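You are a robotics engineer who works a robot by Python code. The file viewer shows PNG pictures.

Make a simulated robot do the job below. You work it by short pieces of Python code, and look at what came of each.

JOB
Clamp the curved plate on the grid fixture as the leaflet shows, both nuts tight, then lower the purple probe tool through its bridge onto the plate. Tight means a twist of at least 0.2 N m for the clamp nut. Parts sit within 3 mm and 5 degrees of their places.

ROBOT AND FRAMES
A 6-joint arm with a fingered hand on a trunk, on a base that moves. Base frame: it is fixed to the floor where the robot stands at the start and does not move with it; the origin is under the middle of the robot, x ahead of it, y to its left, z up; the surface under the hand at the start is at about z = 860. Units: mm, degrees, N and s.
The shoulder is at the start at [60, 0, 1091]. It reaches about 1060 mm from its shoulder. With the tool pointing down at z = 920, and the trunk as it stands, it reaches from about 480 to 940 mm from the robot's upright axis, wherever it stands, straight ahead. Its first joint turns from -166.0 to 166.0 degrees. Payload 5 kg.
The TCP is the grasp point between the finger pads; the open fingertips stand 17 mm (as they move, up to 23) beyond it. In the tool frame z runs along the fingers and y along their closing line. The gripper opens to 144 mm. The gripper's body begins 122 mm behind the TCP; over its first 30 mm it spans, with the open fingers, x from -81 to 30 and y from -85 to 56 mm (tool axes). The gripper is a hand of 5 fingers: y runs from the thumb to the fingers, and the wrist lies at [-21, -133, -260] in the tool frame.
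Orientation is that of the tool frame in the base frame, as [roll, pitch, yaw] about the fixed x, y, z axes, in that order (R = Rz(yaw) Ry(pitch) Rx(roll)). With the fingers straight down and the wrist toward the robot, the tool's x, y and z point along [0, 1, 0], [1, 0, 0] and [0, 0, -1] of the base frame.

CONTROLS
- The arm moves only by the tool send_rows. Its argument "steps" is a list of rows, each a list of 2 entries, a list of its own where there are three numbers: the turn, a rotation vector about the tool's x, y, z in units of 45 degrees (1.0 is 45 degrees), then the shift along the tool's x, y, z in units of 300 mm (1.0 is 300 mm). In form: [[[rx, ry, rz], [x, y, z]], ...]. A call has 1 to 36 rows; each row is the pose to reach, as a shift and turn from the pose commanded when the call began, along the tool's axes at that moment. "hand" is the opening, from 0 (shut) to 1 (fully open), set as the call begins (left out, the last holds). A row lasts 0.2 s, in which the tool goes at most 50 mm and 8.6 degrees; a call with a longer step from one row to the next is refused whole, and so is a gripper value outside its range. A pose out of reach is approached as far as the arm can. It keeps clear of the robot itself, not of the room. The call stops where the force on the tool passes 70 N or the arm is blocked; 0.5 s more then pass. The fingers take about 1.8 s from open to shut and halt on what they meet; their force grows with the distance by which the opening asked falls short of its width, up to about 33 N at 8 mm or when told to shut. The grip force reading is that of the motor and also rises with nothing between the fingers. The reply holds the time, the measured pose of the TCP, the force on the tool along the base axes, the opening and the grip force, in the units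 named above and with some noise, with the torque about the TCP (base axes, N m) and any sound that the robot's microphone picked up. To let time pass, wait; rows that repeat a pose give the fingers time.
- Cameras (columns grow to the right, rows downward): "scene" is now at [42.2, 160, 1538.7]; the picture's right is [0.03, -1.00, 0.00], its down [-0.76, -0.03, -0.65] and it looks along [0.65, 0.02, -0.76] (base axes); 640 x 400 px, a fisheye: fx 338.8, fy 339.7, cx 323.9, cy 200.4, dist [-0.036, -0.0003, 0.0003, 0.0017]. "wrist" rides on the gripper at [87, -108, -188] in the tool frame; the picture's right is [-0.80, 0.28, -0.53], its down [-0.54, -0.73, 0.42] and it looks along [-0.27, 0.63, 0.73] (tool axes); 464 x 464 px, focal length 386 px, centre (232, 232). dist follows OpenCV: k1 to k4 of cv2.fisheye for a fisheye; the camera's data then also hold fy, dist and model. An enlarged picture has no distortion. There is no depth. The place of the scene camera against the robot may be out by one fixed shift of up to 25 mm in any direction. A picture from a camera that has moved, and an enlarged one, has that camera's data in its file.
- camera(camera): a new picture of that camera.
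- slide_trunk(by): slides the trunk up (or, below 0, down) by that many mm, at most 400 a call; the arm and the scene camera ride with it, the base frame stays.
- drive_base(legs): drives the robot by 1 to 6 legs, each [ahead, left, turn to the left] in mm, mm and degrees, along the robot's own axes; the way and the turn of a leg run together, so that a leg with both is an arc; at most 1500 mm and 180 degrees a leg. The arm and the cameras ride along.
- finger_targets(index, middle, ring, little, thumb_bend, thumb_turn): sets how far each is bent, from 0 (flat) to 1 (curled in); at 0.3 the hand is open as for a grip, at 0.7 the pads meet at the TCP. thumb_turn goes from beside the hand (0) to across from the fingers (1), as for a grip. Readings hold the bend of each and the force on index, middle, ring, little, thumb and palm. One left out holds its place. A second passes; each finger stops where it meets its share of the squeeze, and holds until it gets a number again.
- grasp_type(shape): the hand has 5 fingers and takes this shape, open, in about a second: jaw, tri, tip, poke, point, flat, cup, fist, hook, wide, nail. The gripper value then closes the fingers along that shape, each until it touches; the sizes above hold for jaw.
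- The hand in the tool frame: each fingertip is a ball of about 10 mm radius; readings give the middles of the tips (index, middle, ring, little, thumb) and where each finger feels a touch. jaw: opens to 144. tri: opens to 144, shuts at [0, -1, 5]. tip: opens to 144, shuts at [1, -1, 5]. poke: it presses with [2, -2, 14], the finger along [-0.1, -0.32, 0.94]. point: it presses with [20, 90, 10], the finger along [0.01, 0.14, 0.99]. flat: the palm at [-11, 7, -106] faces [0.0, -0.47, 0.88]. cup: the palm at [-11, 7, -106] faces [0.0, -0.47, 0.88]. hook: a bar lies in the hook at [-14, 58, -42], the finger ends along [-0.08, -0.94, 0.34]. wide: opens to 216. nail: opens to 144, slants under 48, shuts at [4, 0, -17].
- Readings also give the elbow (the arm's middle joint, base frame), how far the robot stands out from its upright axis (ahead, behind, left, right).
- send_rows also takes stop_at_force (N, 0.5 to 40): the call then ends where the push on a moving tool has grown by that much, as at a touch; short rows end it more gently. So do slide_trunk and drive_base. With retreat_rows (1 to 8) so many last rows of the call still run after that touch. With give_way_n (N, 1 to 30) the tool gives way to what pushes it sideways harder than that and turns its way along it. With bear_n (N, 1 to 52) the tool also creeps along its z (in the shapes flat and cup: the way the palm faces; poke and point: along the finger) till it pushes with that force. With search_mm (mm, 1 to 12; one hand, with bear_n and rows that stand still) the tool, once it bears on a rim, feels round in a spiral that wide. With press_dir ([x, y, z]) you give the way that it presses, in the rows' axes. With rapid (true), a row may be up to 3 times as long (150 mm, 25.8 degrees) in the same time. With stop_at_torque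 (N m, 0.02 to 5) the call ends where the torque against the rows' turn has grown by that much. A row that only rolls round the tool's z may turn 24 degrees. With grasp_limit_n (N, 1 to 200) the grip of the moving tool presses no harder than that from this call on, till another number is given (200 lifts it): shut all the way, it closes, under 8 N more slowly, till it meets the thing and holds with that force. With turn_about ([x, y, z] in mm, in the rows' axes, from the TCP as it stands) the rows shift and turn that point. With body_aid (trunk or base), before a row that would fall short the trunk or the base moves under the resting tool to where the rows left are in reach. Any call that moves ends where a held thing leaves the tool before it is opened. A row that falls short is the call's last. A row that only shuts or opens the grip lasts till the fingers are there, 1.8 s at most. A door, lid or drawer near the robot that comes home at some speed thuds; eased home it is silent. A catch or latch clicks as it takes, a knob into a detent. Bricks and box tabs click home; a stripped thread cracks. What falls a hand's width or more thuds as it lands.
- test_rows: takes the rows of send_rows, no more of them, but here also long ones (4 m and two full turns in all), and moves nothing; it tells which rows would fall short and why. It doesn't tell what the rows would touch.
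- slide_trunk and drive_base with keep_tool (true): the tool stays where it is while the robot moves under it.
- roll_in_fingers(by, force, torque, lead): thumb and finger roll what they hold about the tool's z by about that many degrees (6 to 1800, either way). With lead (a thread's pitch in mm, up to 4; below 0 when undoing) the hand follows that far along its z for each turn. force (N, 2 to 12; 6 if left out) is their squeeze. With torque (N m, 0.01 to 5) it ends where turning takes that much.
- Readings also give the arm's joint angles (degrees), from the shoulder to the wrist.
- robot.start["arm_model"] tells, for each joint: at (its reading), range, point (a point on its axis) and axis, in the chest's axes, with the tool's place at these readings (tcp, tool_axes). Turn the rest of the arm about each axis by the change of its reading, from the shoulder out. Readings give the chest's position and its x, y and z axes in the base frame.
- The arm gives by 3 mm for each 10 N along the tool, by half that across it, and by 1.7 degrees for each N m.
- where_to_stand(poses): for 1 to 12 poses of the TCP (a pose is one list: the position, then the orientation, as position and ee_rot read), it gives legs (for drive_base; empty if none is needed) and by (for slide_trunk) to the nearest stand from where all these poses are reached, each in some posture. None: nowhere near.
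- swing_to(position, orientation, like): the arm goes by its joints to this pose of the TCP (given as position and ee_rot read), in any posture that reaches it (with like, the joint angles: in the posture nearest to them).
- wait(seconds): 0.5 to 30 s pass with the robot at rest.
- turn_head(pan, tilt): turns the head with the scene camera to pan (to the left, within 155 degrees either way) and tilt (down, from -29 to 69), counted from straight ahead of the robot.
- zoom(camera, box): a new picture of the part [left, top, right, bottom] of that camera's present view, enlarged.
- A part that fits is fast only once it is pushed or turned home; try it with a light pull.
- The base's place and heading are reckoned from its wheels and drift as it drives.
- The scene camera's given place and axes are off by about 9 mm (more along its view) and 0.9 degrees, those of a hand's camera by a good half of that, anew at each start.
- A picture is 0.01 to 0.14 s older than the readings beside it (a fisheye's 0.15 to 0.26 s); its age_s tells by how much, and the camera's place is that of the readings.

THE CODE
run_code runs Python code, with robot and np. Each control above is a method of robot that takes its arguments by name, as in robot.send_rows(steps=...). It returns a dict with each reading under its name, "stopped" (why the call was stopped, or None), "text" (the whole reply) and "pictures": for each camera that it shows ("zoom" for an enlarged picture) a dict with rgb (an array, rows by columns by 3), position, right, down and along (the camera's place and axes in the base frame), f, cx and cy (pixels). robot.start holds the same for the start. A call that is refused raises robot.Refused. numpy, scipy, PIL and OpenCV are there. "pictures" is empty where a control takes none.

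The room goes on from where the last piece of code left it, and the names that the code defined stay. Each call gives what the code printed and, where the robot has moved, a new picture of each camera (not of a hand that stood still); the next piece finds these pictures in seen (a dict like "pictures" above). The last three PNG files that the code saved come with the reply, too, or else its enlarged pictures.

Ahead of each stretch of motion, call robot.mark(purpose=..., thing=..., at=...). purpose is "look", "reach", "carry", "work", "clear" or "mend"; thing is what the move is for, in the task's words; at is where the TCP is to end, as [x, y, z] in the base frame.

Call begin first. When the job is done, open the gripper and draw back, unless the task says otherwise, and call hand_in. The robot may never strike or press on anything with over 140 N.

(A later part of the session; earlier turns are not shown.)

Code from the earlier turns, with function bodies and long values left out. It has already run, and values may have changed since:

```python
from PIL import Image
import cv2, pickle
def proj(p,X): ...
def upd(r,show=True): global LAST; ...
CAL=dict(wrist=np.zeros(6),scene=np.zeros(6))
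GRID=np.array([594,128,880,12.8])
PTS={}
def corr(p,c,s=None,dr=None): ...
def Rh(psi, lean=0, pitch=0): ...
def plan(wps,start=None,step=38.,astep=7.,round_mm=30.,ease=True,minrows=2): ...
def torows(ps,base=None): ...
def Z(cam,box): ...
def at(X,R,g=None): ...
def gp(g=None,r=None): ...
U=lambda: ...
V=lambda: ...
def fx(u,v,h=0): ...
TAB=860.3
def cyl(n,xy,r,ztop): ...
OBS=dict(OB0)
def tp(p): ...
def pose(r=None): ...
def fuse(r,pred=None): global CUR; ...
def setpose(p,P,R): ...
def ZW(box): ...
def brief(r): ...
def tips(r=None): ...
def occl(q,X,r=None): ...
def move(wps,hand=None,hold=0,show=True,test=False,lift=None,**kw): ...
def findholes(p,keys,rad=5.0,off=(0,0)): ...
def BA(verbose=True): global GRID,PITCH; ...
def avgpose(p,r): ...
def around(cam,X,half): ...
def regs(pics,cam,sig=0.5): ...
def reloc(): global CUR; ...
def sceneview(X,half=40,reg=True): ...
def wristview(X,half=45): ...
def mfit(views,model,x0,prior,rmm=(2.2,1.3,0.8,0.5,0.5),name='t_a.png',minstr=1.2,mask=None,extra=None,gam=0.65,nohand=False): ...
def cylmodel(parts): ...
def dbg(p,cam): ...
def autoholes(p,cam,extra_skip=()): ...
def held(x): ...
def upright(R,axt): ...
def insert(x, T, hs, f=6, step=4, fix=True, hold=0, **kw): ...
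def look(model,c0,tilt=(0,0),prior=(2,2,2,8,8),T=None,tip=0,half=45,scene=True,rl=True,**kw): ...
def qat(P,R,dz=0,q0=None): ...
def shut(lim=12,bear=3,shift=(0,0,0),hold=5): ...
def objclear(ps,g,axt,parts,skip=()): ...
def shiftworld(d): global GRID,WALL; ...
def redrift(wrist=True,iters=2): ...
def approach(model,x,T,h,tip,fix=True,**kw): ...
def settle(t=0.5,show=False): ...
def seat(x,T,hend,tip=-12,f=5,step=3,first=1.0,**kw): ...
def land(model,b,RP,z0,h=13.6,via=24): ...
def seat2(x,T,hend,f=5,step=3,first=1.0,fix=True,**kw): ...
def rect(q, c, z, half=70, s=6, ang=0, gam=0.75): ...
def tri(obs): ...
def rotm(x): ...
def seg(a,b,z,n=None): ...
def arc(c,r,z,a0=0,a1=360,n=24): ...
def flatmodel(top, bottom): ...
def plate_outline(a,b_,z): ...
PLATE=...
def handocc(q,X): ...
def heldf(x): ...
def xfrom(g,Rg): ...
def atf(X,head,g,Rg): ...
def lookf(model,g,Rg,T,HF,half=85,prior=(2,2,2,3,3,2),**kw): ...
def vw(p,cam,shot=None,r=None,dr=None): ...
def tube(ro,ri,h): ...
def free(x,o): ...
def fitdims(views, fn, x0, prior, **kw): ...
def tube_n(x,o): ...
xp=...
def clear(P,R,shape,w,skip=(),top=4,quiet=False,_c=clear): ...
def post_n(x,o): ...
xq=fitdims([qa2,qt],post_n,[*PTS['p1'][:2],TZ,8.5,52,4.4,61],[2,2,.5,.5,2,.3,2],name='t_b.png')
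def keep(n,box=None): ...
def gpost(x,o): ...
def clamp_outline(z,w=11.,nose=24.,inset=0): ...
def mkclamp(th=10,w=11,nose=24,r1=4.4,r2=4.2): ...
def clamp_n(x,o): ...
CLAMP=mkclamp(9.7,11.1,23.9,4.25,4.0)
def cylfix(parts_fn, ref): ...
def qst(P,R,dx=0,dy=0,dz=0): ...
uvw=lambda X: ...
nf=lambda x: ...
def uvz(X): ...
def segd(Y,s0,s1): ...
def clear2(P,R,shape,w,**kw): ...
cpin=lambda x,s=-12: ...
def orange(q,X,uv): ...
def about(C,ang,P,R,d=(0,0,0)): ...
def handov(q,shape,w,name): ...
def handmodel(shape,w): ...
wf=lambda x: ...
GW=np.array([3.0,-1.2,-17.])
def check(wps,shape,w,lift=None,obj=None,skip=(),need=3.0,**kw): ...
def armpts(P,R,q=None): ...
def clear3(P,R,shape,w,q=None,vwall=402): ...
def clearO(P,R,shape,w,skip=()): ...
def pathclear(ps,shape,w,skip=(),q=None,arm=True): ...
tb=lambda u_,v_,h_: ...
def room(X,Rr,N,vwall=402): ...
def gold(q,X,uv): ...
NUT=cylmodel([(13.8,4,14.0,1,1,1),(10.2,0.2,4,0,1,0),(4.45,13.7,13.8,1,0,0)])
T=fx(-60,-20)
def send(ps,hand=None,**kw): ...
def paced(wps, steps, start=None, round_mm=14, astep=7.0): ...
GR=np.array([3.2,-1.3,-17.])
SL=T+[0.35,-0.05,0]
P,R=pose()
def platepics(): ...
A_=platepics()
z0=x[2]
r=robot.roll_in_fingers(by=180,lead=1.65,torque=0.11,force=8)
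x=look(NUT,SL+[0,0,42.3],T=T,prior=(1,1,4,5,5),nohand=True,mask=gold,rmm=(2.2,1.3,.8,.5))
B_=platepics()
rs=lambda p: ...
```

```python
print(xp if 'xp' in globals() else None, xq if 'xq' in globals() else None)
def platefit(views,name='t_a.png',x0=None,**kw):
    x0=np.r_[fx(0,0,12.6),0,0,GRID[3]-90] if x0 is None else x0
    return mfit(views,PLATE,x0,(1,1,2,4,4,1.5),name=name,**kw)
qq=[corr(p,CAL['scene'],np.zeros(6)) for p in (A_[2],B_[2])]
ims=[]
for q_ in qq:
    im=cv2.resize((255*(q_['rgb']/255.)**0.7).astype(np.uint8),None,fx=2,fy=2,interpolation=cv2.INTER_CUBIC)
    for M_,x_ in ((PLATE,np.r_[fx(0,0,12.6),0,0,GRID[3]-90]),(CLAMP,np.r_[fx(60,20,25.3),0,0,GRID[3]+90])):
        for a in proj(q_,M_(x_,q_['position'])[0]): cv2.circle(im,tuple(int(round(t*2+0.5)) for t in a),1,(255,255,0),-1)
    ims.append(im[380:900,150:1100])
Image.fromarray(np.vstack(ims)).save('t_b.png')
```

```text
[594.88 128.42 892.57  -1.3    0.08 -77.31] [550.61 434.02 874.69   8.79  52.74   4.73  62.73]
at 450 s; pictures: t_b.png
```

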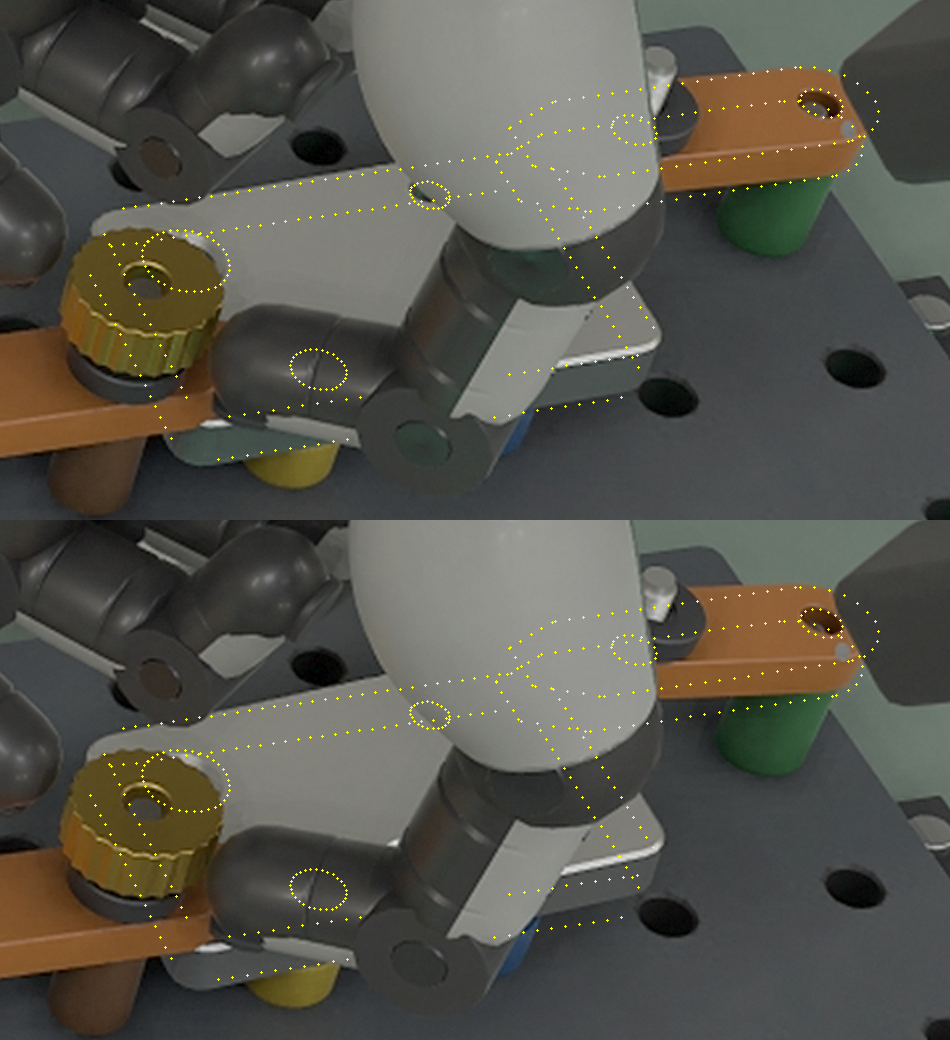

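```python
robot.mark(purpose='mend',thing='gold clamp nut',at=[float(v) for v in pose()[0]])
z0=x[2]
r=robot.roll_in_fingers(by=-100,force=8); upd(r); fuse(r); print(r['stopped'],r['fingers rolled'],r['strokes'])
settle()
x=look(NUT,SL+[0,0,42.5],T=T,prior=(1,1,4,5,5),nohand=True,mask=gold,rmm=(2.2,1.3,.8,.5)); print('down',z0-x[2])
def plateov(name='t_b.png',extra=()):
    q_=sceneview(fx(0,0,20),52); im=cv2.resize((255*(q_['rgb']/255.)**0.7).astype(np.uint8),None,fx=2,fy=2,interpolation=cv2.INTER_CUBIC)
    for M_,x_ in ((PLATE,np.r_[fx(0,0,12.6),0,0,GRID[3]-90]),(CLAMP,np.r_[fx(60,20,25.3),0,0,GRID[3]+90]),(CLAMP,np.r_[fx(-60,-20,25.3),0,0,GRID[3]-90]))+tuple(extra):
        X=M_(x_,q_['position'])[0]; ok=M_.vis(x_,q_['position'],X)
        for a in proj(q_,X[ok]): cv2.circle(im,tuple(int(round(t*2+0.5)) for t in a),1,(255,255,0),-1)
    Image.fromarray(im[330:950]).save(name)
plateov()
```

```text
t 463.5 pos [566.1, 183.2, 914.4] F [0.4, 0.5, 0.1] T [0.02, 0.01, -0.03] w 29.4 gf 0.1 ff [0.1, 0.0, 0.0, 0.0, 0.0, 0.0]
   | mean force: [-0.03, -0.22, 0.46]
   | fingers rolled: -100.0
   | strokes: 5
None -100.0 5
wrist holes 5 shot [-0.33 -0.69 -0.1  -0.06  0.04 -0.04] rms 0.07
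  tool moved by [-0.43 -0.99 -0.23]
scene holes 5 shot [ 0.19 -0.09  0.05 -0.04 -0.01 -0.02] rms 0.1
fit [562.6  182.8  921.99   1.94  -0.14] +- [0.09 0.05 0.08 0.18 0.23] [(107, 0.92), (122, 0.33)]
  ref-T [ 0.1   0.15 42.46] tip-T [ 0.1   0.15 42.46] in tool [ 2.82 -1.28 -7.83]
down -0.36646962606448596
scene holes 7 shot [ 0.31 -0.4  -0.07  0.01 -0.02 -0.04] rms 0.12
at 464 s; pictures: scene, wrist, t_a.png, t_b.png
```

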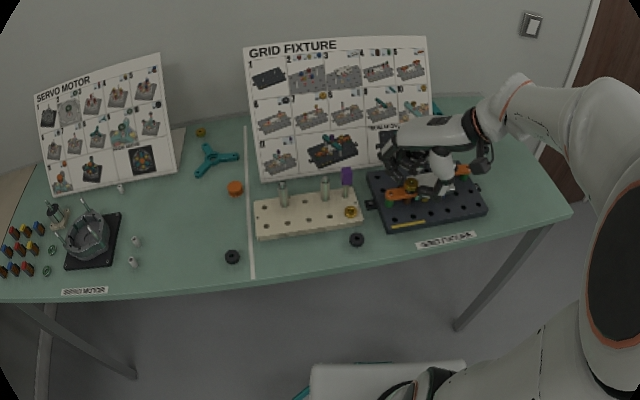

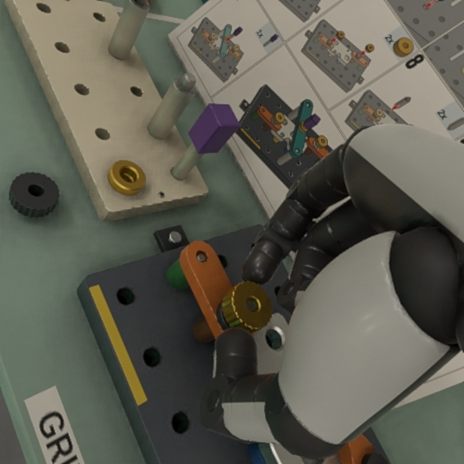

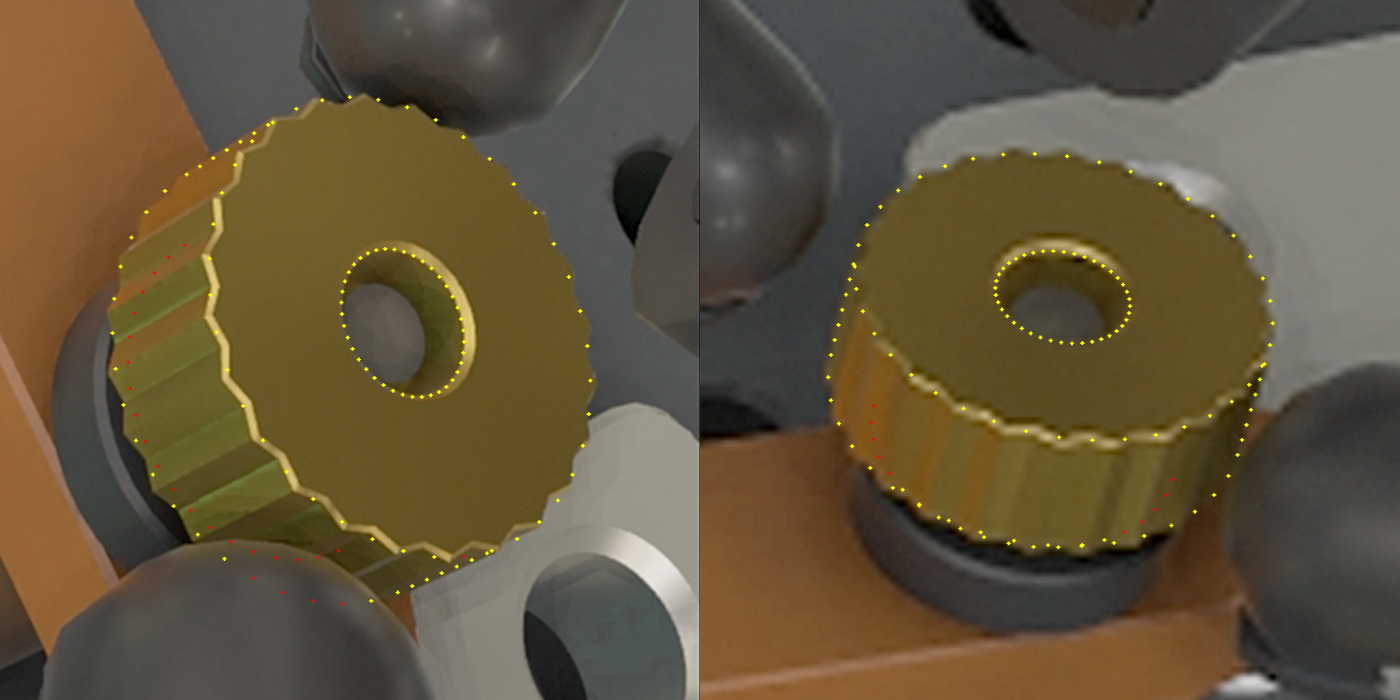

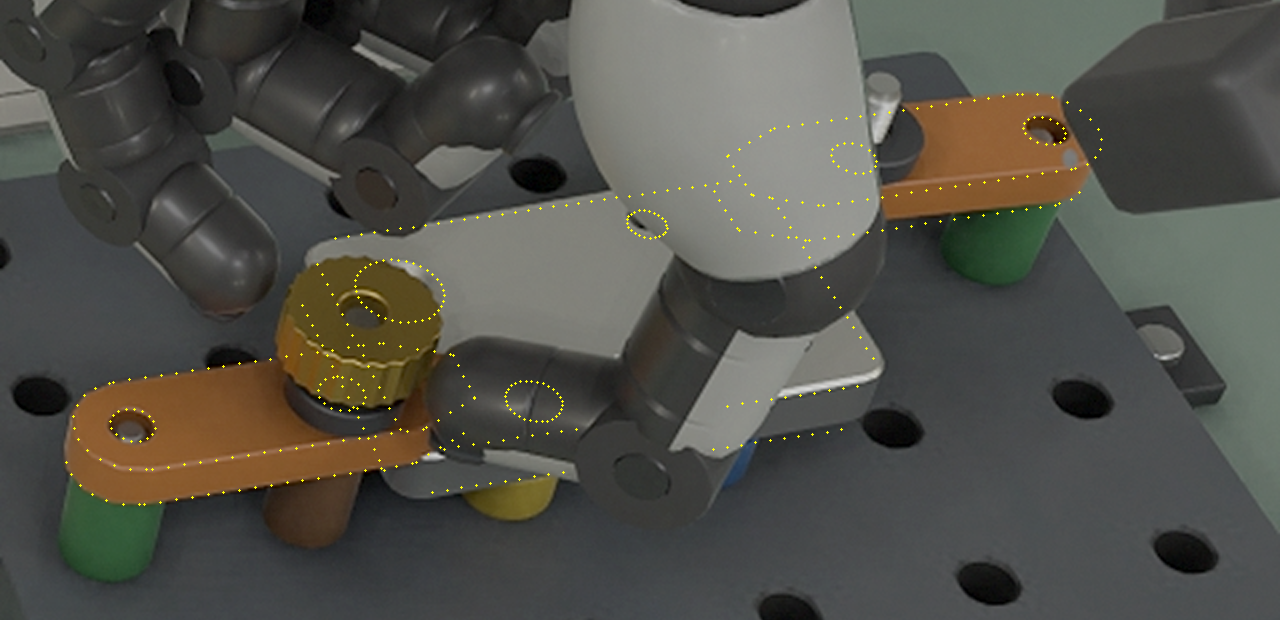

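```python
NUT=cylmodel([(13.8,6,16.0,1,1,1),(10.2,0.2,6,0,1,0),(4.45,15.7,15.8,1,0,0)])
cyl('nutL',fx(-60,-20),14,GRID[2]+56.5); nut1=PTS['nut1']; cyl('nut1',nut1,14,TAB+16)
P,R=pose(); RP=Rh(-25,-15,3.5); G=GW; u0,v0=uvw(nut1)
lf=[0,2,10,26,45]
wps=[(P+[-2,35,66],R),at(tb(-250,25,122),Rh(15,-6,3)),at(tb(-440,45,118),RP),at(tb(-477,130,92),RP),at(tb(-477,v0-27,52),RP)]
ps=plan(wps,start=(P+[0,0,45],R),step=12,astep=2,round_mm=35)
o,Q=pathclear(ps,'nail',34,skip=('studL','washerL','clampL','nutL')); print(o[:7]); print(Q.min(0).round(),Q.max(0).round())
ps=[(P+[0,0,h_],R) for h_ in lf]+plan(wps,start=(P+[0,0,45],R),round_mm=35); t=robot.test_rows(steps=torows(ps))['text'].split('\n')[0]; print(len(ps),t)
if t.startswith('every') and o[0][0]>17:
    robot.mark(purpose='clear',thing='gold clamp nut',at=[float(v) for v in P+[0,0,45]])
    move([],lift=lf,hand=0.24)
    robot.mark(purpose='reach',thing='second gold clamp nut',at=[float(v) for v in at(nut1+[0,0,12],RP)[0]])
    move(wps,round_mm=35); settle()
    x1=look(NUT,nut1,prior=(3,3,.25,.3,.3),rl=False,scene=False,nohand=True,mask=gold,rmm=(3,2.2,1.3,.8,.5)); print(uvw(x1))
    b=np.r_[x1[:2],TAB]; u0,v0=uvw(b); wps=[at(tb(u0+5,v0-4,42),RP),at(b+[0,0,31],RP)]
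    o,Q=pathclear(plan(wps+[at(b+[0,0,11],RP)],step=6,round_mm=10),'nail',34,skip=('nut1',)); print(o[:5])
```

```text
[(22.9, 'grid', 'palm0', 60), (28.0, 'spider', 'th0', 67), (33.9, 'servo', 'th0', 63), (36.3, 'p1', 'th0', 28), (38.3, 'probe', 'idx0', 14), (39.4, 'nut1', 'th0', 67), (40.2, 'wall', 'idx1', 67)]
[ -56.  -19.   64.  -65.   34. -107.    0.] [ 18.  42. 128.  22.  73.  93.   0.]
27 every row is in reach
t 465.5 pos [566.7, 183.0, 960.2] F [-0.7, 0.7, -0.3] T [0.01, 0.0, 0.0] w 33.2 gf 0.0 ff [0.1, 0.0, 0.0, 0.0, 0.0, 0.0]
   rows 5 miss [0.51 0.39 0.52] [-0.03 -0.1  -0.08] q [18.2, -8.3, 0.0, 118.7, 20.9, 72.9, -107.9]
t 471.2 pos [785.1, 659.7, 894.8] F [0.6, -0.3, 0.5] T [0.0, -0.05, 0.01] w 33.2 gf 0.1 ff [0.1, 0.0, 0.0, 0.0, 0.0, 0.0]
   rows 22 miss [ 0.   -0.73 -0.2 ] [-0.16  0.02 -0.06] q [-43.9, 41.5, 0.0, 64.3, -59.1, 62.2, 77.4]
fit [800.8  697.59 860.02   0.6   -0.09] +- [0.12 0.09 0.2  0.22 0.24] [(101, 0.89)]
[-508.8   327.16]
[(3.7, 'servofoot', 'th0', 13), (11.1, 'servo', 'th2', 8), (14.1, 'wall', 'idx1', 10), (21.4, 'spider', 'th0', 12), (22.4, 'table', 'ring1', 13)]
at 472 s; pictures: scene, wrist, t_a.png
```

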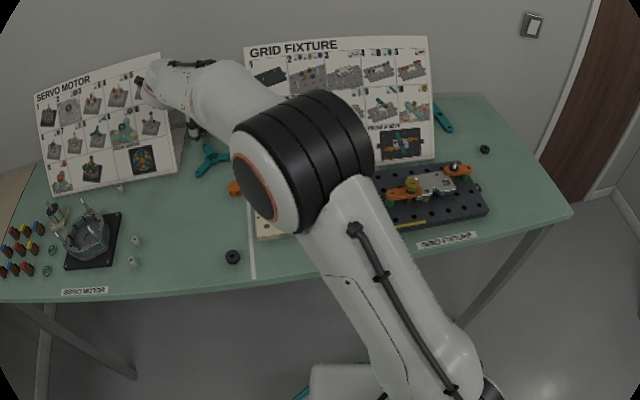

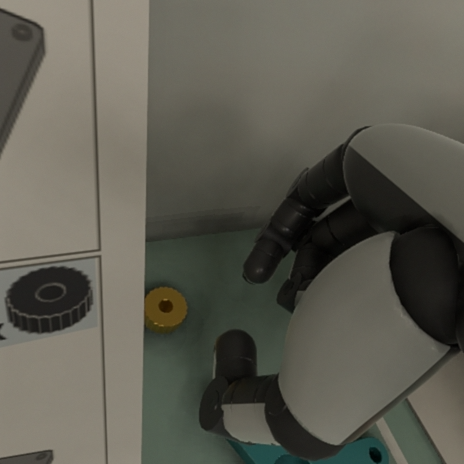

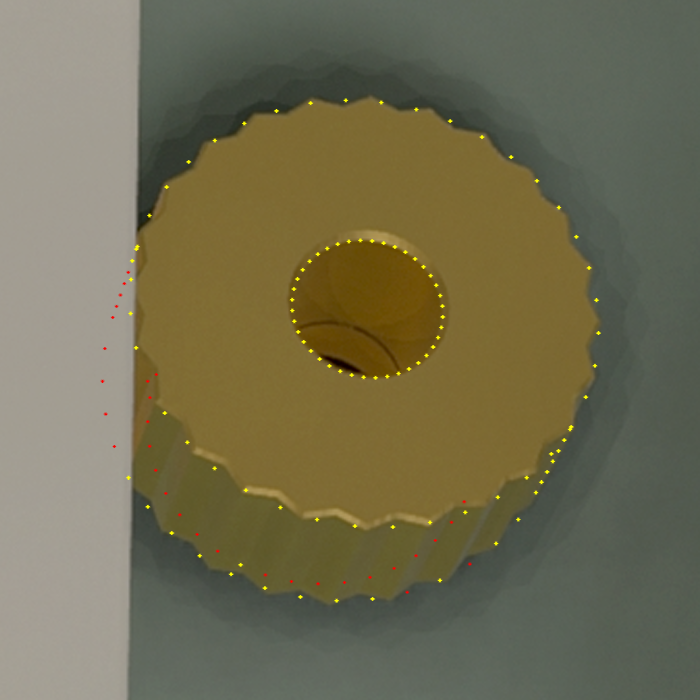

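```python
b2=b+[-0.4,0.3,0]
wps=[at(b2+U()*5-V()*4+[0,0,42],RP),at(b2+[0,0,32],RP),at(b2+[0,0,12.2],RP)]
r=move(wps,step=5,round_mm=7,stop_at_force=3,hand=0.255)
print(tips()[[0,4]]-b, r['finger forces'])
```

```text
t 475.4 pos [806.1, 699.7, 855.1] F [-0.1, -0.1, -0.8] T [-0.01, 0.01, -0.01] w 36.1 gf 0.1 ff [0.0, 0.0, 0.1, 0.0, 0.3, 0.1]
   rows 17 miss [ 1.53  0.71 -0.15] [ 0.05 -0.02 -0.05] q [-44.9, 51.7, 0.0, 52.5, -58.9, 64.2, 76.5]
[[ 28.5  -11.48  13.3 ]
 [-24.75  13.97  11.78]] [0.0, 0.0, 0.1, 0.0, 0.3, 0.1]
at 475 s; pictures: scene, wrist
```

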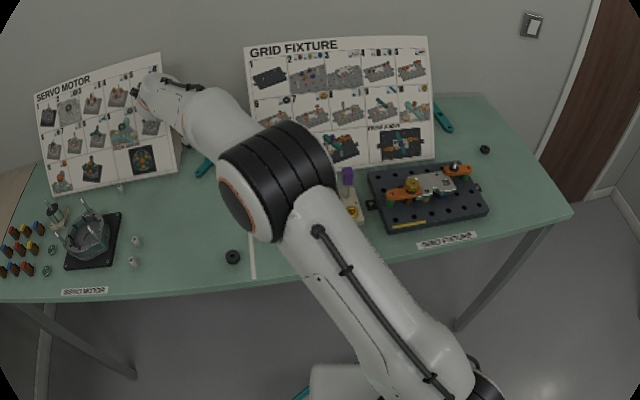

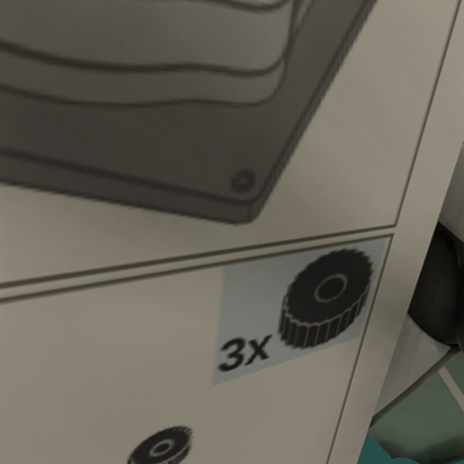

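```python
r=shut(lim=10,bear=0,shift=(-1.3,-1.1,0)); print(tips()[[0,4]]-b)
if 18<r['gripper_width']<27 and min(r['finger forces'][0],r['finger forces'][4])>2.5:
    robot.mark(purpose='carry',thing='second gold clamp nut',at=[float(v) for v in at(fx(60,20,60),RP)[0]])
    P,R=pose(); wps=[(P+[0,0,12],R),at(tb(u0+10,v0-8,38),R),at(tb(-477,v0-27,54),R)]
    ps=paced(wps,[2,4,7,10,12],round_mm=8); print(pathclear(ps,'nail',22,skip=('nut1',),arm=False)[:4])
    r=send(ps)
    x=look(NUT,gp([0.5,-1.8,-5]),prior=(3,3,1.5,6,6),rl=False,scene=False,nohand=True,mask=gold); print(held(x))
```

```text
t 477.1 pos [803.2, 697.7, 855.7] F [-0.7, 0.8, -0.6] T [-0.03, -0.02, 0.0] w 21.2 gf 10.1 ff [8.0, 0.1, 0.0, 0.1, 8.2, 0.0]
   | mean force: [0.02, 0.06, 0.47]
   | touch: [[2.9, 11.4, -16.1], -, -, -, [3.9, -14.2, -17.5]]
   rows 6 miss [-0.04 -0.09  0.22] [ 0.02 -0.01 -0.02] q [-45.0, 51.2, 0.0, 53.4, -59.0, 63.9, 77.0]
[[ 19.38  -8.13  13.08]
 [-19.6    9.43  12.28]]
[(9.3, 'servofoot', 'th0', 0), (13.5, 'servo', 'th2', 1), (17.7, 'wall', 'idx1', 0), (20.7, 'spider', 'th0', 0)]
t 479.4 pos [784.1, 661.4, 896.8] F [0.5, -0.1, -0.7] T [-0.02, 0.03, -0.01] w 21.3 gf 9.8 ff [8.1, 0.1, 0.0, 0.1, 8.2, 0.0]
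   | touch: [[3.5, 12.3, -16.1], -, -, -, [3.5, -14.6, -16.5]]
   rows 9 miss [-0.07  0.21 -0.2 ] [ 0.01 -0.01 -0.01] q [-44.0, 41.0, 0.0, 64.6, -58.7, 62.1, 77.6]
fit [782.49 661.48 900.76   1.58   0.07] +- [0.19 0.17 0.29 0.31 0.26] [(100, 0.9)]
(array([ 0.55, -1.41, -3.84]), array([ 0.27,  0.08, -0.96]))
at 479 s; pictures: scene, wrist, t_a.png
```

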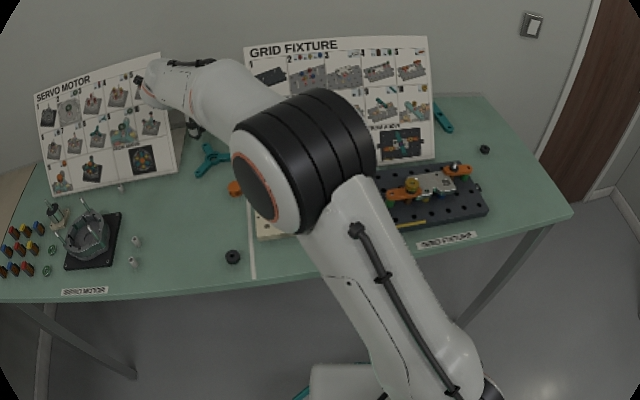

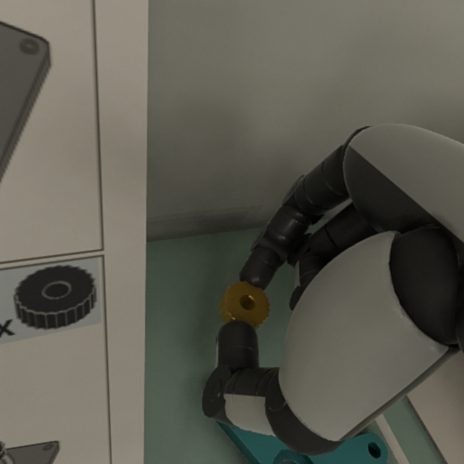

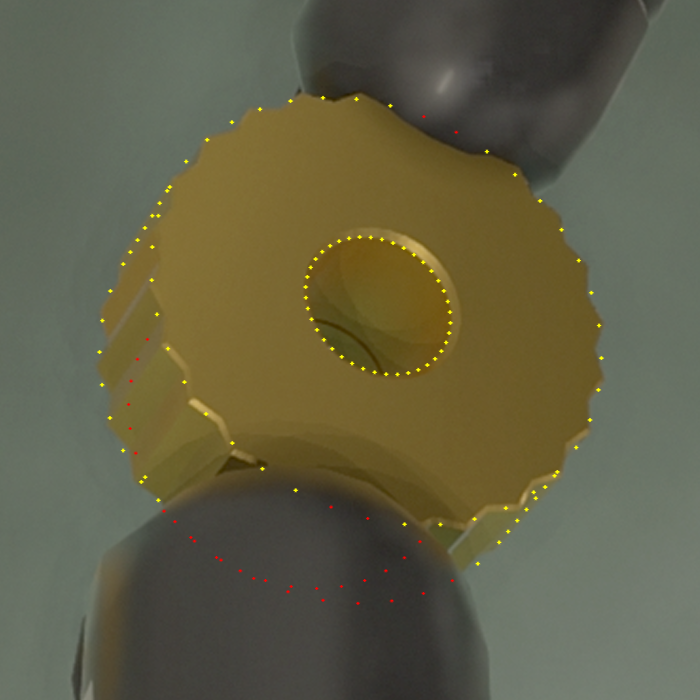

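```python
OBS.pop('nut1'); g,axt=held(x); T=fx(60,20); P,R=pose(); RE=upright(Rh(32,-15,3.5),axt)
wps=[at(tb(-477,130,98),R),at(tb(-445,40,126),R),at(tb(-150,20,124),Rh(15,-15,3.5)),at(T+[-8,32,88],RE,g),at(T+[0,0,76],RE,g),at(T+[0,0,57.5],RE,g)]
ps=plan(wps,step=10,astep=2,round_mm=20)
o,Q=pathclear(ps,'nail',22,skip=('studR',)); print(o[:7]); print(Q.min(0).round(),Q.max(0).round()); print(objclear(ps,g,axt,[(14,0)],skip=('studR',)))
ps=plan(wps,round_mm=20); t=robot.test_rows(steps=torows(ps))['text'].split('\n')[0]; print(len(ps),t)
if t.startswith('every') and o[0][0]>14:
    r=send(ps); MISS=pose()[0]-ps[-1][0]; settle()
    x=look(NUT,gp(g),T=T,prior=(2,2,1.5,5,5),nohand=True,mask=gold)
```

```text
[(20.5, 'washerR', 'th0', 82), (23.0, 'grid', 'palm0', 6), (30.8, 'spider', 'th0', 0), (32.1, 'nutL', 'th0', 66), (33.0, 'probe', 'th0', 54), (37.4, 'servo', 'th0', 3), (38.9, 'p1', 'th0', 42)]
[ -57.  -21.   66.  -65.   31. -103.    0.] [ 33.  41. 132.  32.  80.  92.   0.]
(17.3, 'washerR')
24 every row is in reach
t 485.3 pos [630.6, 74.7, 932.7] F [-0.3, -0.3, -0.9] T [0.0, 0.0, 0.04] w 20.8 gf 9.9 ff [8.1, 0.1, 0.0, 0.0, 8.2, 0.0]
   | touch: [[3.1, 12.7, -16.2], -, -, -, [2.5, -14.1, -16.6]]
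   rows 24 miss [ 0.56 -0.62 -0.31] [-0.15 -0.06 -0.14] q [32.3, 10.6, 0.0, 105.3, 27.2, 77.7, -102.3]
wrist holes 7 shot [ 0.58  0.34 -0.85 -0.07 -0.   -0.03] rms 0.13
  tool moved by [ 0.61  0.04 -0.88]
scene holes 1 shot [-0.01 -0.11  0.06 -0.03 -0.01 -0.03] rms 0.01
fit [630.07  73.56 935.59   0.47   0.57] +- [0.08 0.07 0.07 0.23 0.25] [(96, 0.8), (109, 0.28)]
  ref-T [ 1.8  -1.05 56.05] tip-T [ 1.8  -1.05 56.05] in tool [ 0.21 -1.23 -3.66]
at 486 s; pictures: scene, wrist, t_a.png
```

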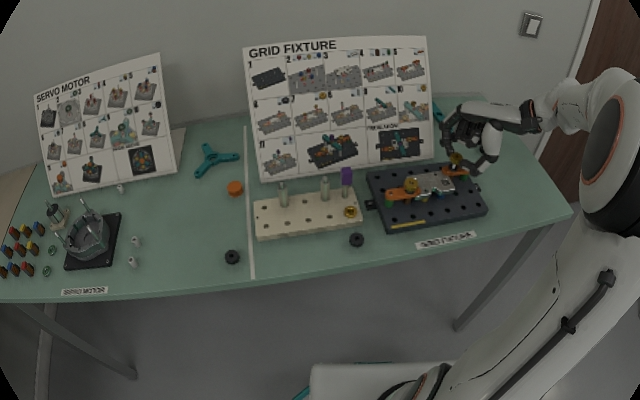

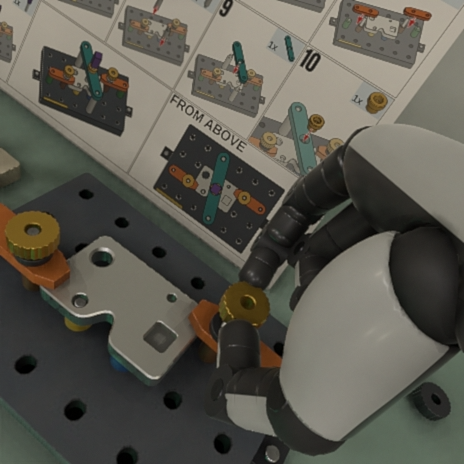

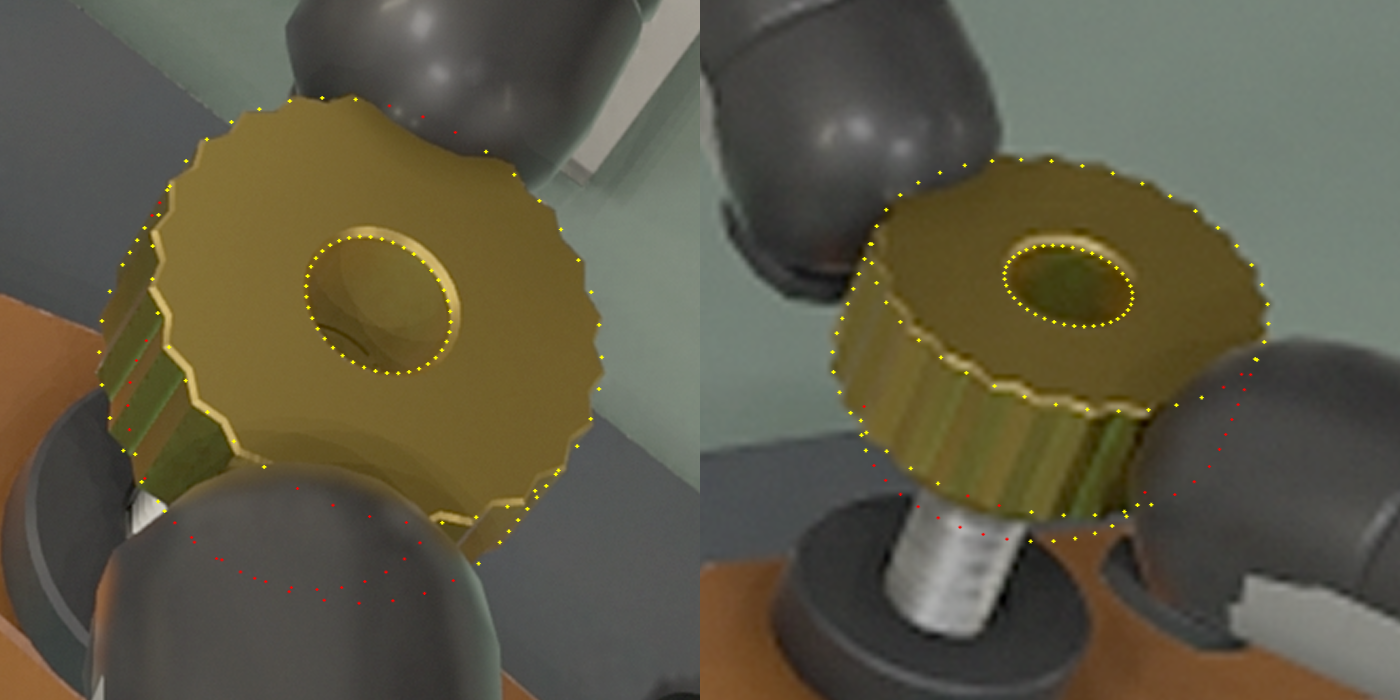

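```python
NUT=cylmodel([(13.8,6,16.0,1,1,1),(4.45,15.7,15.8,1,0,0)])
P,R=pose(); g,axt=held(x); d=np.array([-1.0,0.8,0])
r=move([(P+d+[0,0,-0.6],R),(P+d+[0,0,-11.5],R)],step=2.2,round_mm=0.3,stop_at_force=3)
settle(); x=look(NUT,gp(g),T=T,prior=(2,2,1.5,5,5),nohand=True,mask=gold)
```

```text
t 487.9 pos [628.8, 76.2, 921.5] F [-0.4, -0.9, -0.8] T [0.02, 0.0, -0.01] w 20.5 gf 10.0 ff [7.9, 0.0, 0.0, 0.0, 8.8, 0.0]
   | touch: [[3.8, 12.9, -15.9], -, -, -, [2.3, -14.3, -16.9]]
   | stopped in row 8: the force on the tool changed by as much as was asked; the commanded pose now lies on the row's line, as far along as the tool got
   rows 8 miss [-1.18  0.4   0.88] [-0.01 -0.03  0.46] q [32.3, 11.1, 0.0, 106.1, 27.8, 77.0, -103.5]
wrist holes 8 shot [ 0.39  0.12  0.3  -0.01 -0.01 -0.03] rms 0.135
  tool moved by [0.45 0.01 0.32]
scene holes 2 shot [ 0.02 -0.11  0.07 -0.04 -0.01 -0.02] rms 0.04
fit [628.33  74.41 925.16   1.19   1.35] +- [0.09 0.07 0.08 0.23 0.27] [(93, 0.72), (100, 0.49)]
  ref-T [ 0.07 -0.2  45.62] tip-T [ 0.07 -0.2  45.62] in tool [-0.1  -1.44 -3.62]
at 488 s; pictures: scene, wrist, t_a.png
```

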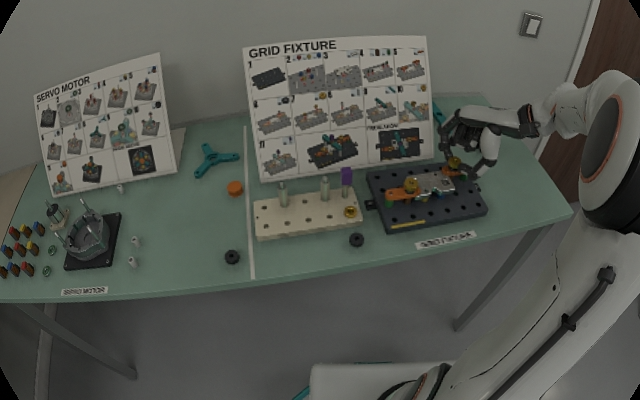

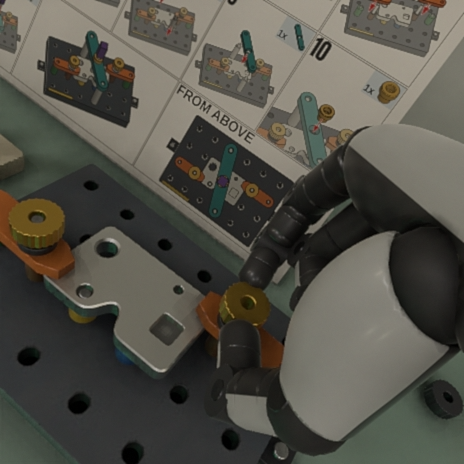

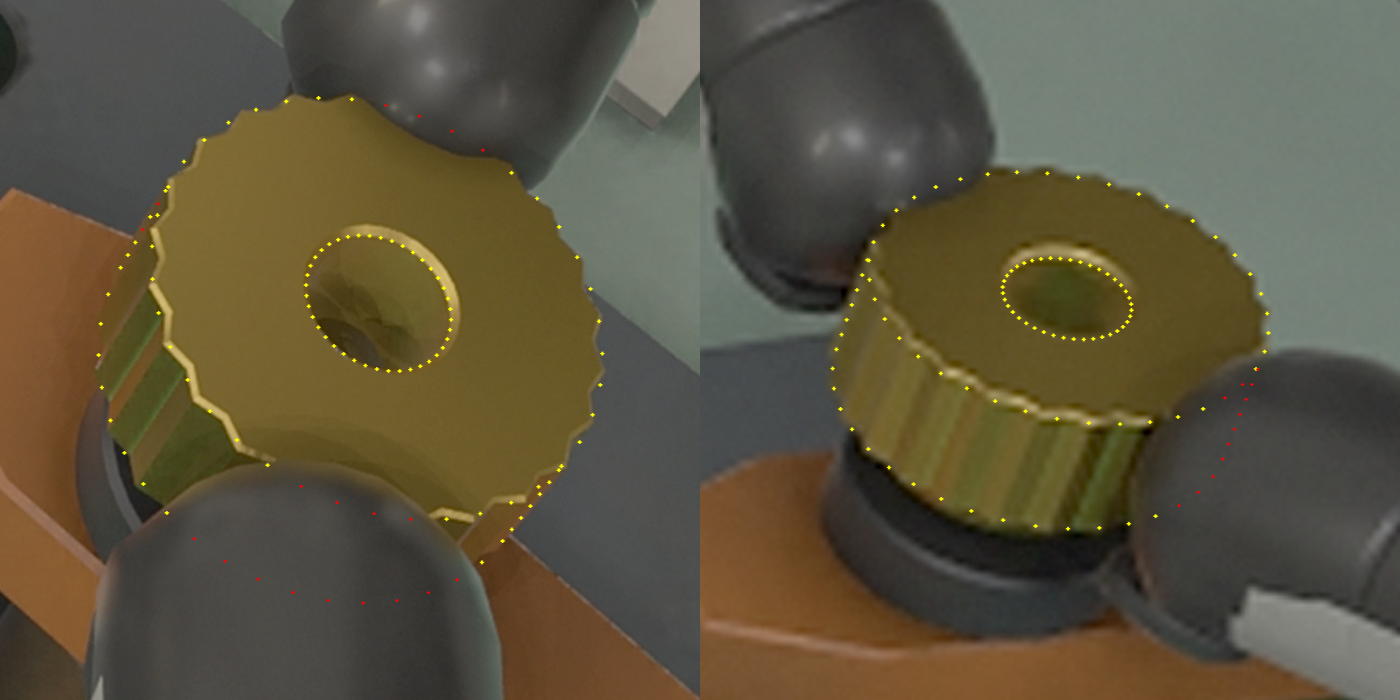

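```python
XN=x.copy()
def platestate(name='t_a.png',scene=True):
    vs=[wristview(fx(0,0,20),100)]+([sceneview(fx(0,0,20),40)] if scene else [])
    x0=np.r_[fx(0,0,13.5),0,1.5,GRID[3]-90]
    x=mfit(vs,PLATE,x0,(1,1,2,4,4,1.5),name=name,rmm=(3,2.2,1.3,.8,.5,.5)); M=rotm(x)
    print('plate off',x[:3]-fx(0,0),'corner heights (L-front,R-front,R-back,L-back)',[round(float((x[:3]+M@[a,b_,0])[2]-GRID[2]),1) for a,b_ in ((-48,-29),(48,-29),(48,29),(-48,29))]); return x
xpl=platestate()
```

```text
scene holes 5 shot [-0.   -0.09  0.11 -0.03 -0.01 -0.04] rms 0.045
fit [594.98 128.73 893.74  -2.72   1.83 -76.94] +- [0.05 0.04 0.07 0.11 0.1  0.07] [(179, 0.49), (173, 0.49)]
plate off [-0.4   0.1  14.21] corner heights (L-front,R-front,R-back,L-back) [11.1, 15.1, 17.3, 13.3]
at 488 s; pictures: t_a.png
```

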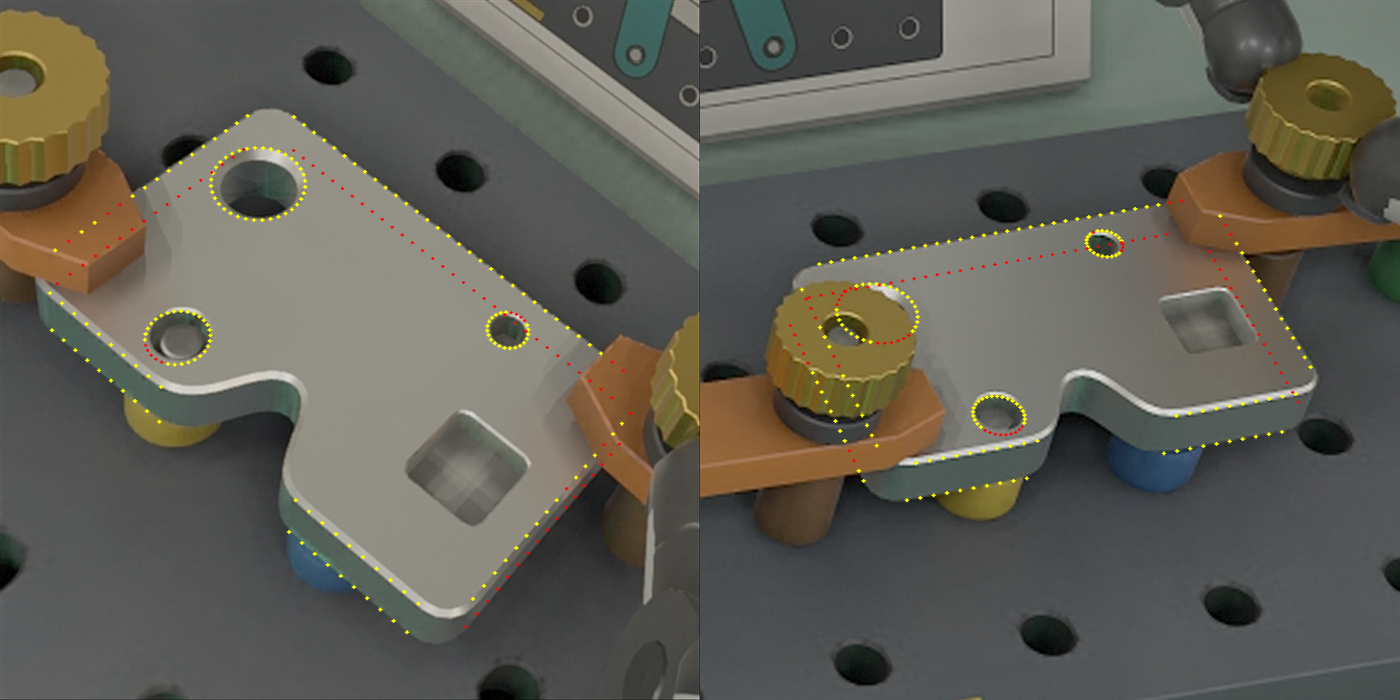

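```python
SR=T+[0.15,-0.05,0]; RP=Rh(32,0,0.7)
robot.mark(purpose='work',thing='second gold clamp nut',at=[float(v) for v in at(SR+[0,0,52],RP,GR)[0]])
P,R=pose()
ps=[(P,R)]+plan([at(SR+[0,0,45.6+11.3],RP,GR)],step=10,astep=5)
r=send(ps,hand=0.225,stop_at_force=5); settle()
x=look(NUT,SR+[0,0,45.6],T=T,prior=(1,1,2,5,5),nohand=True,mask=gold)
gin=held(x)[0]
if np.hypot(gin[0]-3,gin[1]+1.2)<1.8 and abs(gin[2]+5.7)<2:
    z0=x[2]
    r=robot.roll_in_fingers(by=1000,lead=1.6,torque=0.06,force=6); upd(r); fuse(r); print(r['stopped'],r['fingers rolled'],r['strokes'])
    settle()
    x=look(NUT,SR+[0,0,45.6-r['fingers rolled']/360*1.6],T=T,prior=(1,1,4,5,5),nohand=True,mask=gold,rmm=(3,2.2,1.3,.8,.5)); print('down',z0-x[2])
    xpl=platestate('t_b.png')
```

```text
t 491.2 pos [630.4, 72.9, 919.7] F [-0.4, 0.4, -0.6] T [0.01, 0.0, 0.02] w 32.3 gf 0.1 ff [0.0, 0.1, 0.0, 0.0, 0.0, 0.0]
   rows 7 miss [-0.5   0.13  0.13] [ 0.27  0.05 -0.  ] q [26.9, 2.8, 0.0, 112.8, 26.4, 60.2, -98.4]
wrist holes 7 shot [ 0.41 -0.09 -0.05  0.02 -0.03 -0.04] rms 0.185
  tool moved by [ 0.49 -0.11  0.01]
scene holes 2 shot [ 0.01 -0.11  0.07 -0.04 -0.02 -0.02] rms 0.005
fit [628.34  74.8  925.24   1.15  -1.04] +- [0.12 0.06 0.11 0.19 0.22] [(106, 0.7), (110, 0.39)]
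  ref-T [ 0.07  0.2  45.71] tip-T [ 0.07  0.2  45.71] in tool [ 3.33 -1.46 -5.44]
t 553.2 pos [631.1, 74.0, 914.2] F [-0.3, 0.3, -0.7] T [-0.01, 0.0, -0.02] w 27.3 gf 0.0 ff [0.0, 0.0, 0.0, 0.0, 0.0, 0.0]
   | mean force: [0.35, -0.43, 0.15]
   | fingers rolled: 998.0
   | strokes: 30
None 998.0 30
wrist holes 8 shot [-0.11 -0.96  1.03 -0.04 -0.04 -0.05] rms 0.135
  tool moved by [ 0.01 -1.2   1.14]
scene holes 2 shot [-0.06 -0.14  0.07 -0.04 -0.   -0.03] rms 0.065
fit [628.98  74.62 920.34   0.02  -0.26] +- [0.12 0.07 0.11 0.22 0.26] [(97, 1.34), (111, 0.37)]
  ref-T [ 0.71  0.02 40.8 ] tip-T [ 0.71  0.02 40.8 ] in tool [ 2.72 -0.77 -4.94]
down 4.905210301165198
scene holes 5 shot [-0.03 -0.09  0.15 -0.03 -0.01 -0.04] rms 0.055
fit [595.03 128.9  892.79  -2.23   0.12 -76.72] +- [0.06 0.04 0.08 0.1  0.11 0.07] [(170, 0.41), (173, 0.47)]
plate off [-0.35  0.27 13.26] corner heights (L-front,R-front,R-back,L-back) [11.6, 12.7, 14.9, 13.8]
at 554 s; pictures: scene, wrist, t_a.png, t_b.png
```

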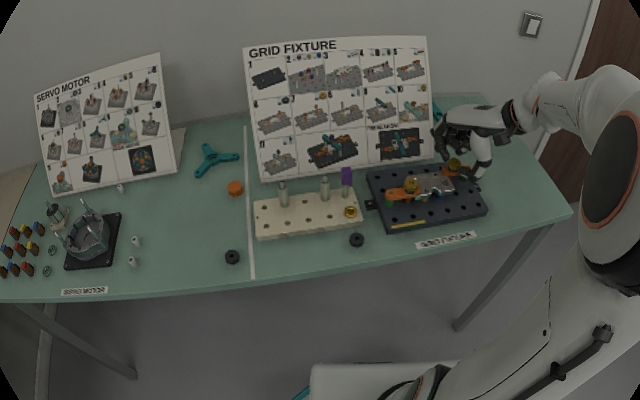

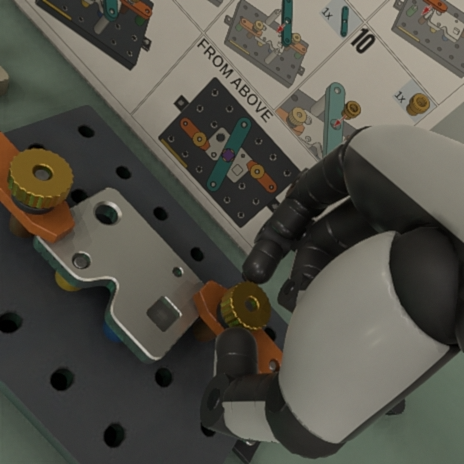

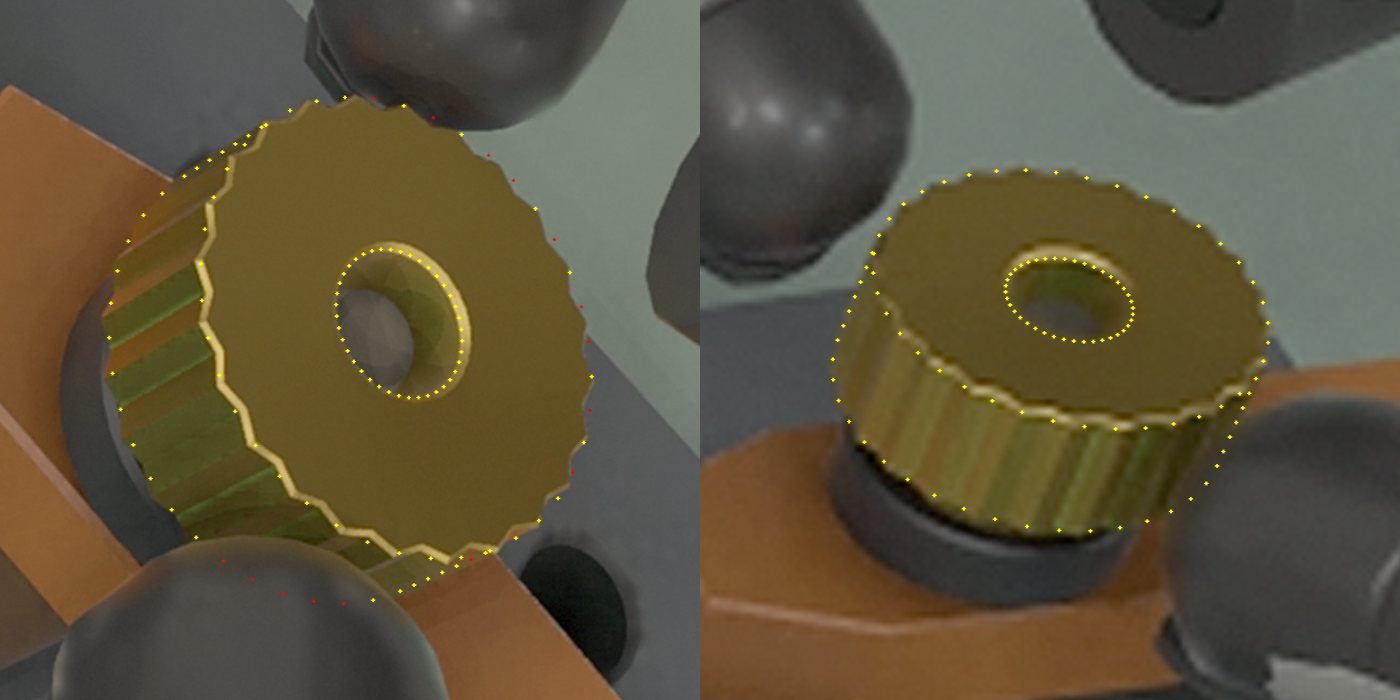

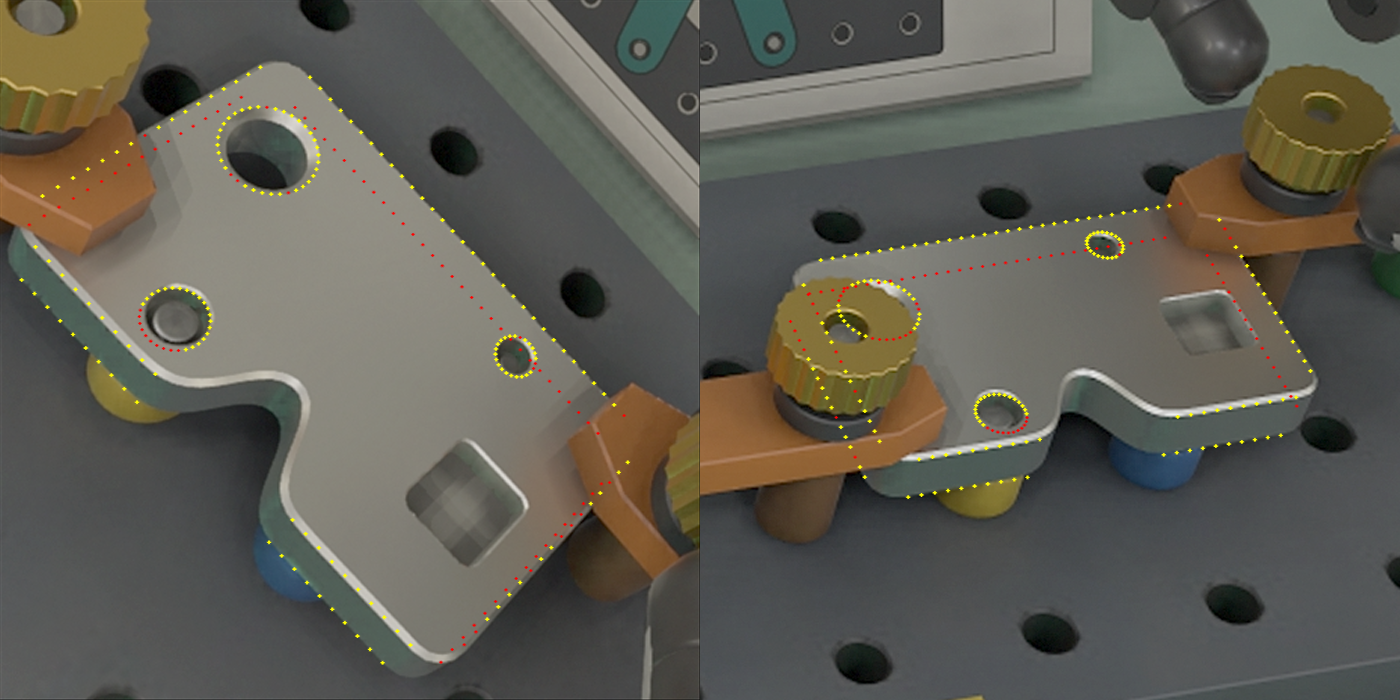

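```python
z0=x[2]
r=robot.roll_in_fingers(by=400,lead=1.3,torque=0.12,force=10); upd(r); fuse(r); print(r['stopped'],r['fingers rolled'],r['strokes'])
settle()
x=look(NUT,SR+[0,0,40.3],T=T,prior=(1,1,4,5,5),nohand=True,mask=gold,rmm=(2.2,1.3,.8,.5)); print('down',z0-x[2])
xpl=platestate('t_b.png')
```

```text
t 584.3 pos [631.6, 71.8, 914.7] F [-0.4, -0.4, -0.5] T [0.0, -0.03, -0.02] w 27.9 gf 0.2 ff [0.1, 0.0, 0.0, 0.0, 0.0, 0.1]
   | mean force: [0.25, -0.21, 0.16]
   | fingers rolled: 400.0
   | strokes: 14
None 400.0 14
wrist holes 5 shot [-0.16  0.61 -0.71  0.01  0.06  0.05] rms 0.15
  tool moved by [-0.34  0.74 -0.85]
scene holes 3 shot [ 0.04 -0.12  0.08 -0.03 -0.02 -0.02] rms 0.05
fit [629.16  74.42 919.3    0.79  -0.66] +- [0.12 0.06 0.11 0.19 0.24] [(108, 0.86), (111, 0.4)]
  ref-T [ 0.9  -0.19 39.77] tip-T [ 0.9  -0.19 39.77] in tool [ 2.76 -0.7  -5.43]
down 1.0364384191044564
scene holes 5 shot [ 0.35 -0.22 -0.09 -0.02 -0.02 -0.04] rms 0.1
fit [595.02 128.89 892.54  -2.1   -0.31 -76.84] +- [0.06 0.04 0.08 0.1  0.11 0.07] [(177, 0.52), (171, 0.31)]
plate off [-0.36  0.26 13.01] corner heights (L-front,R-front,R-back,L-back) [11.8, 12.1, 14.2, 13.9]
at 585 s; pictures: scene, wrist, t_a.png, t_b.png
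```

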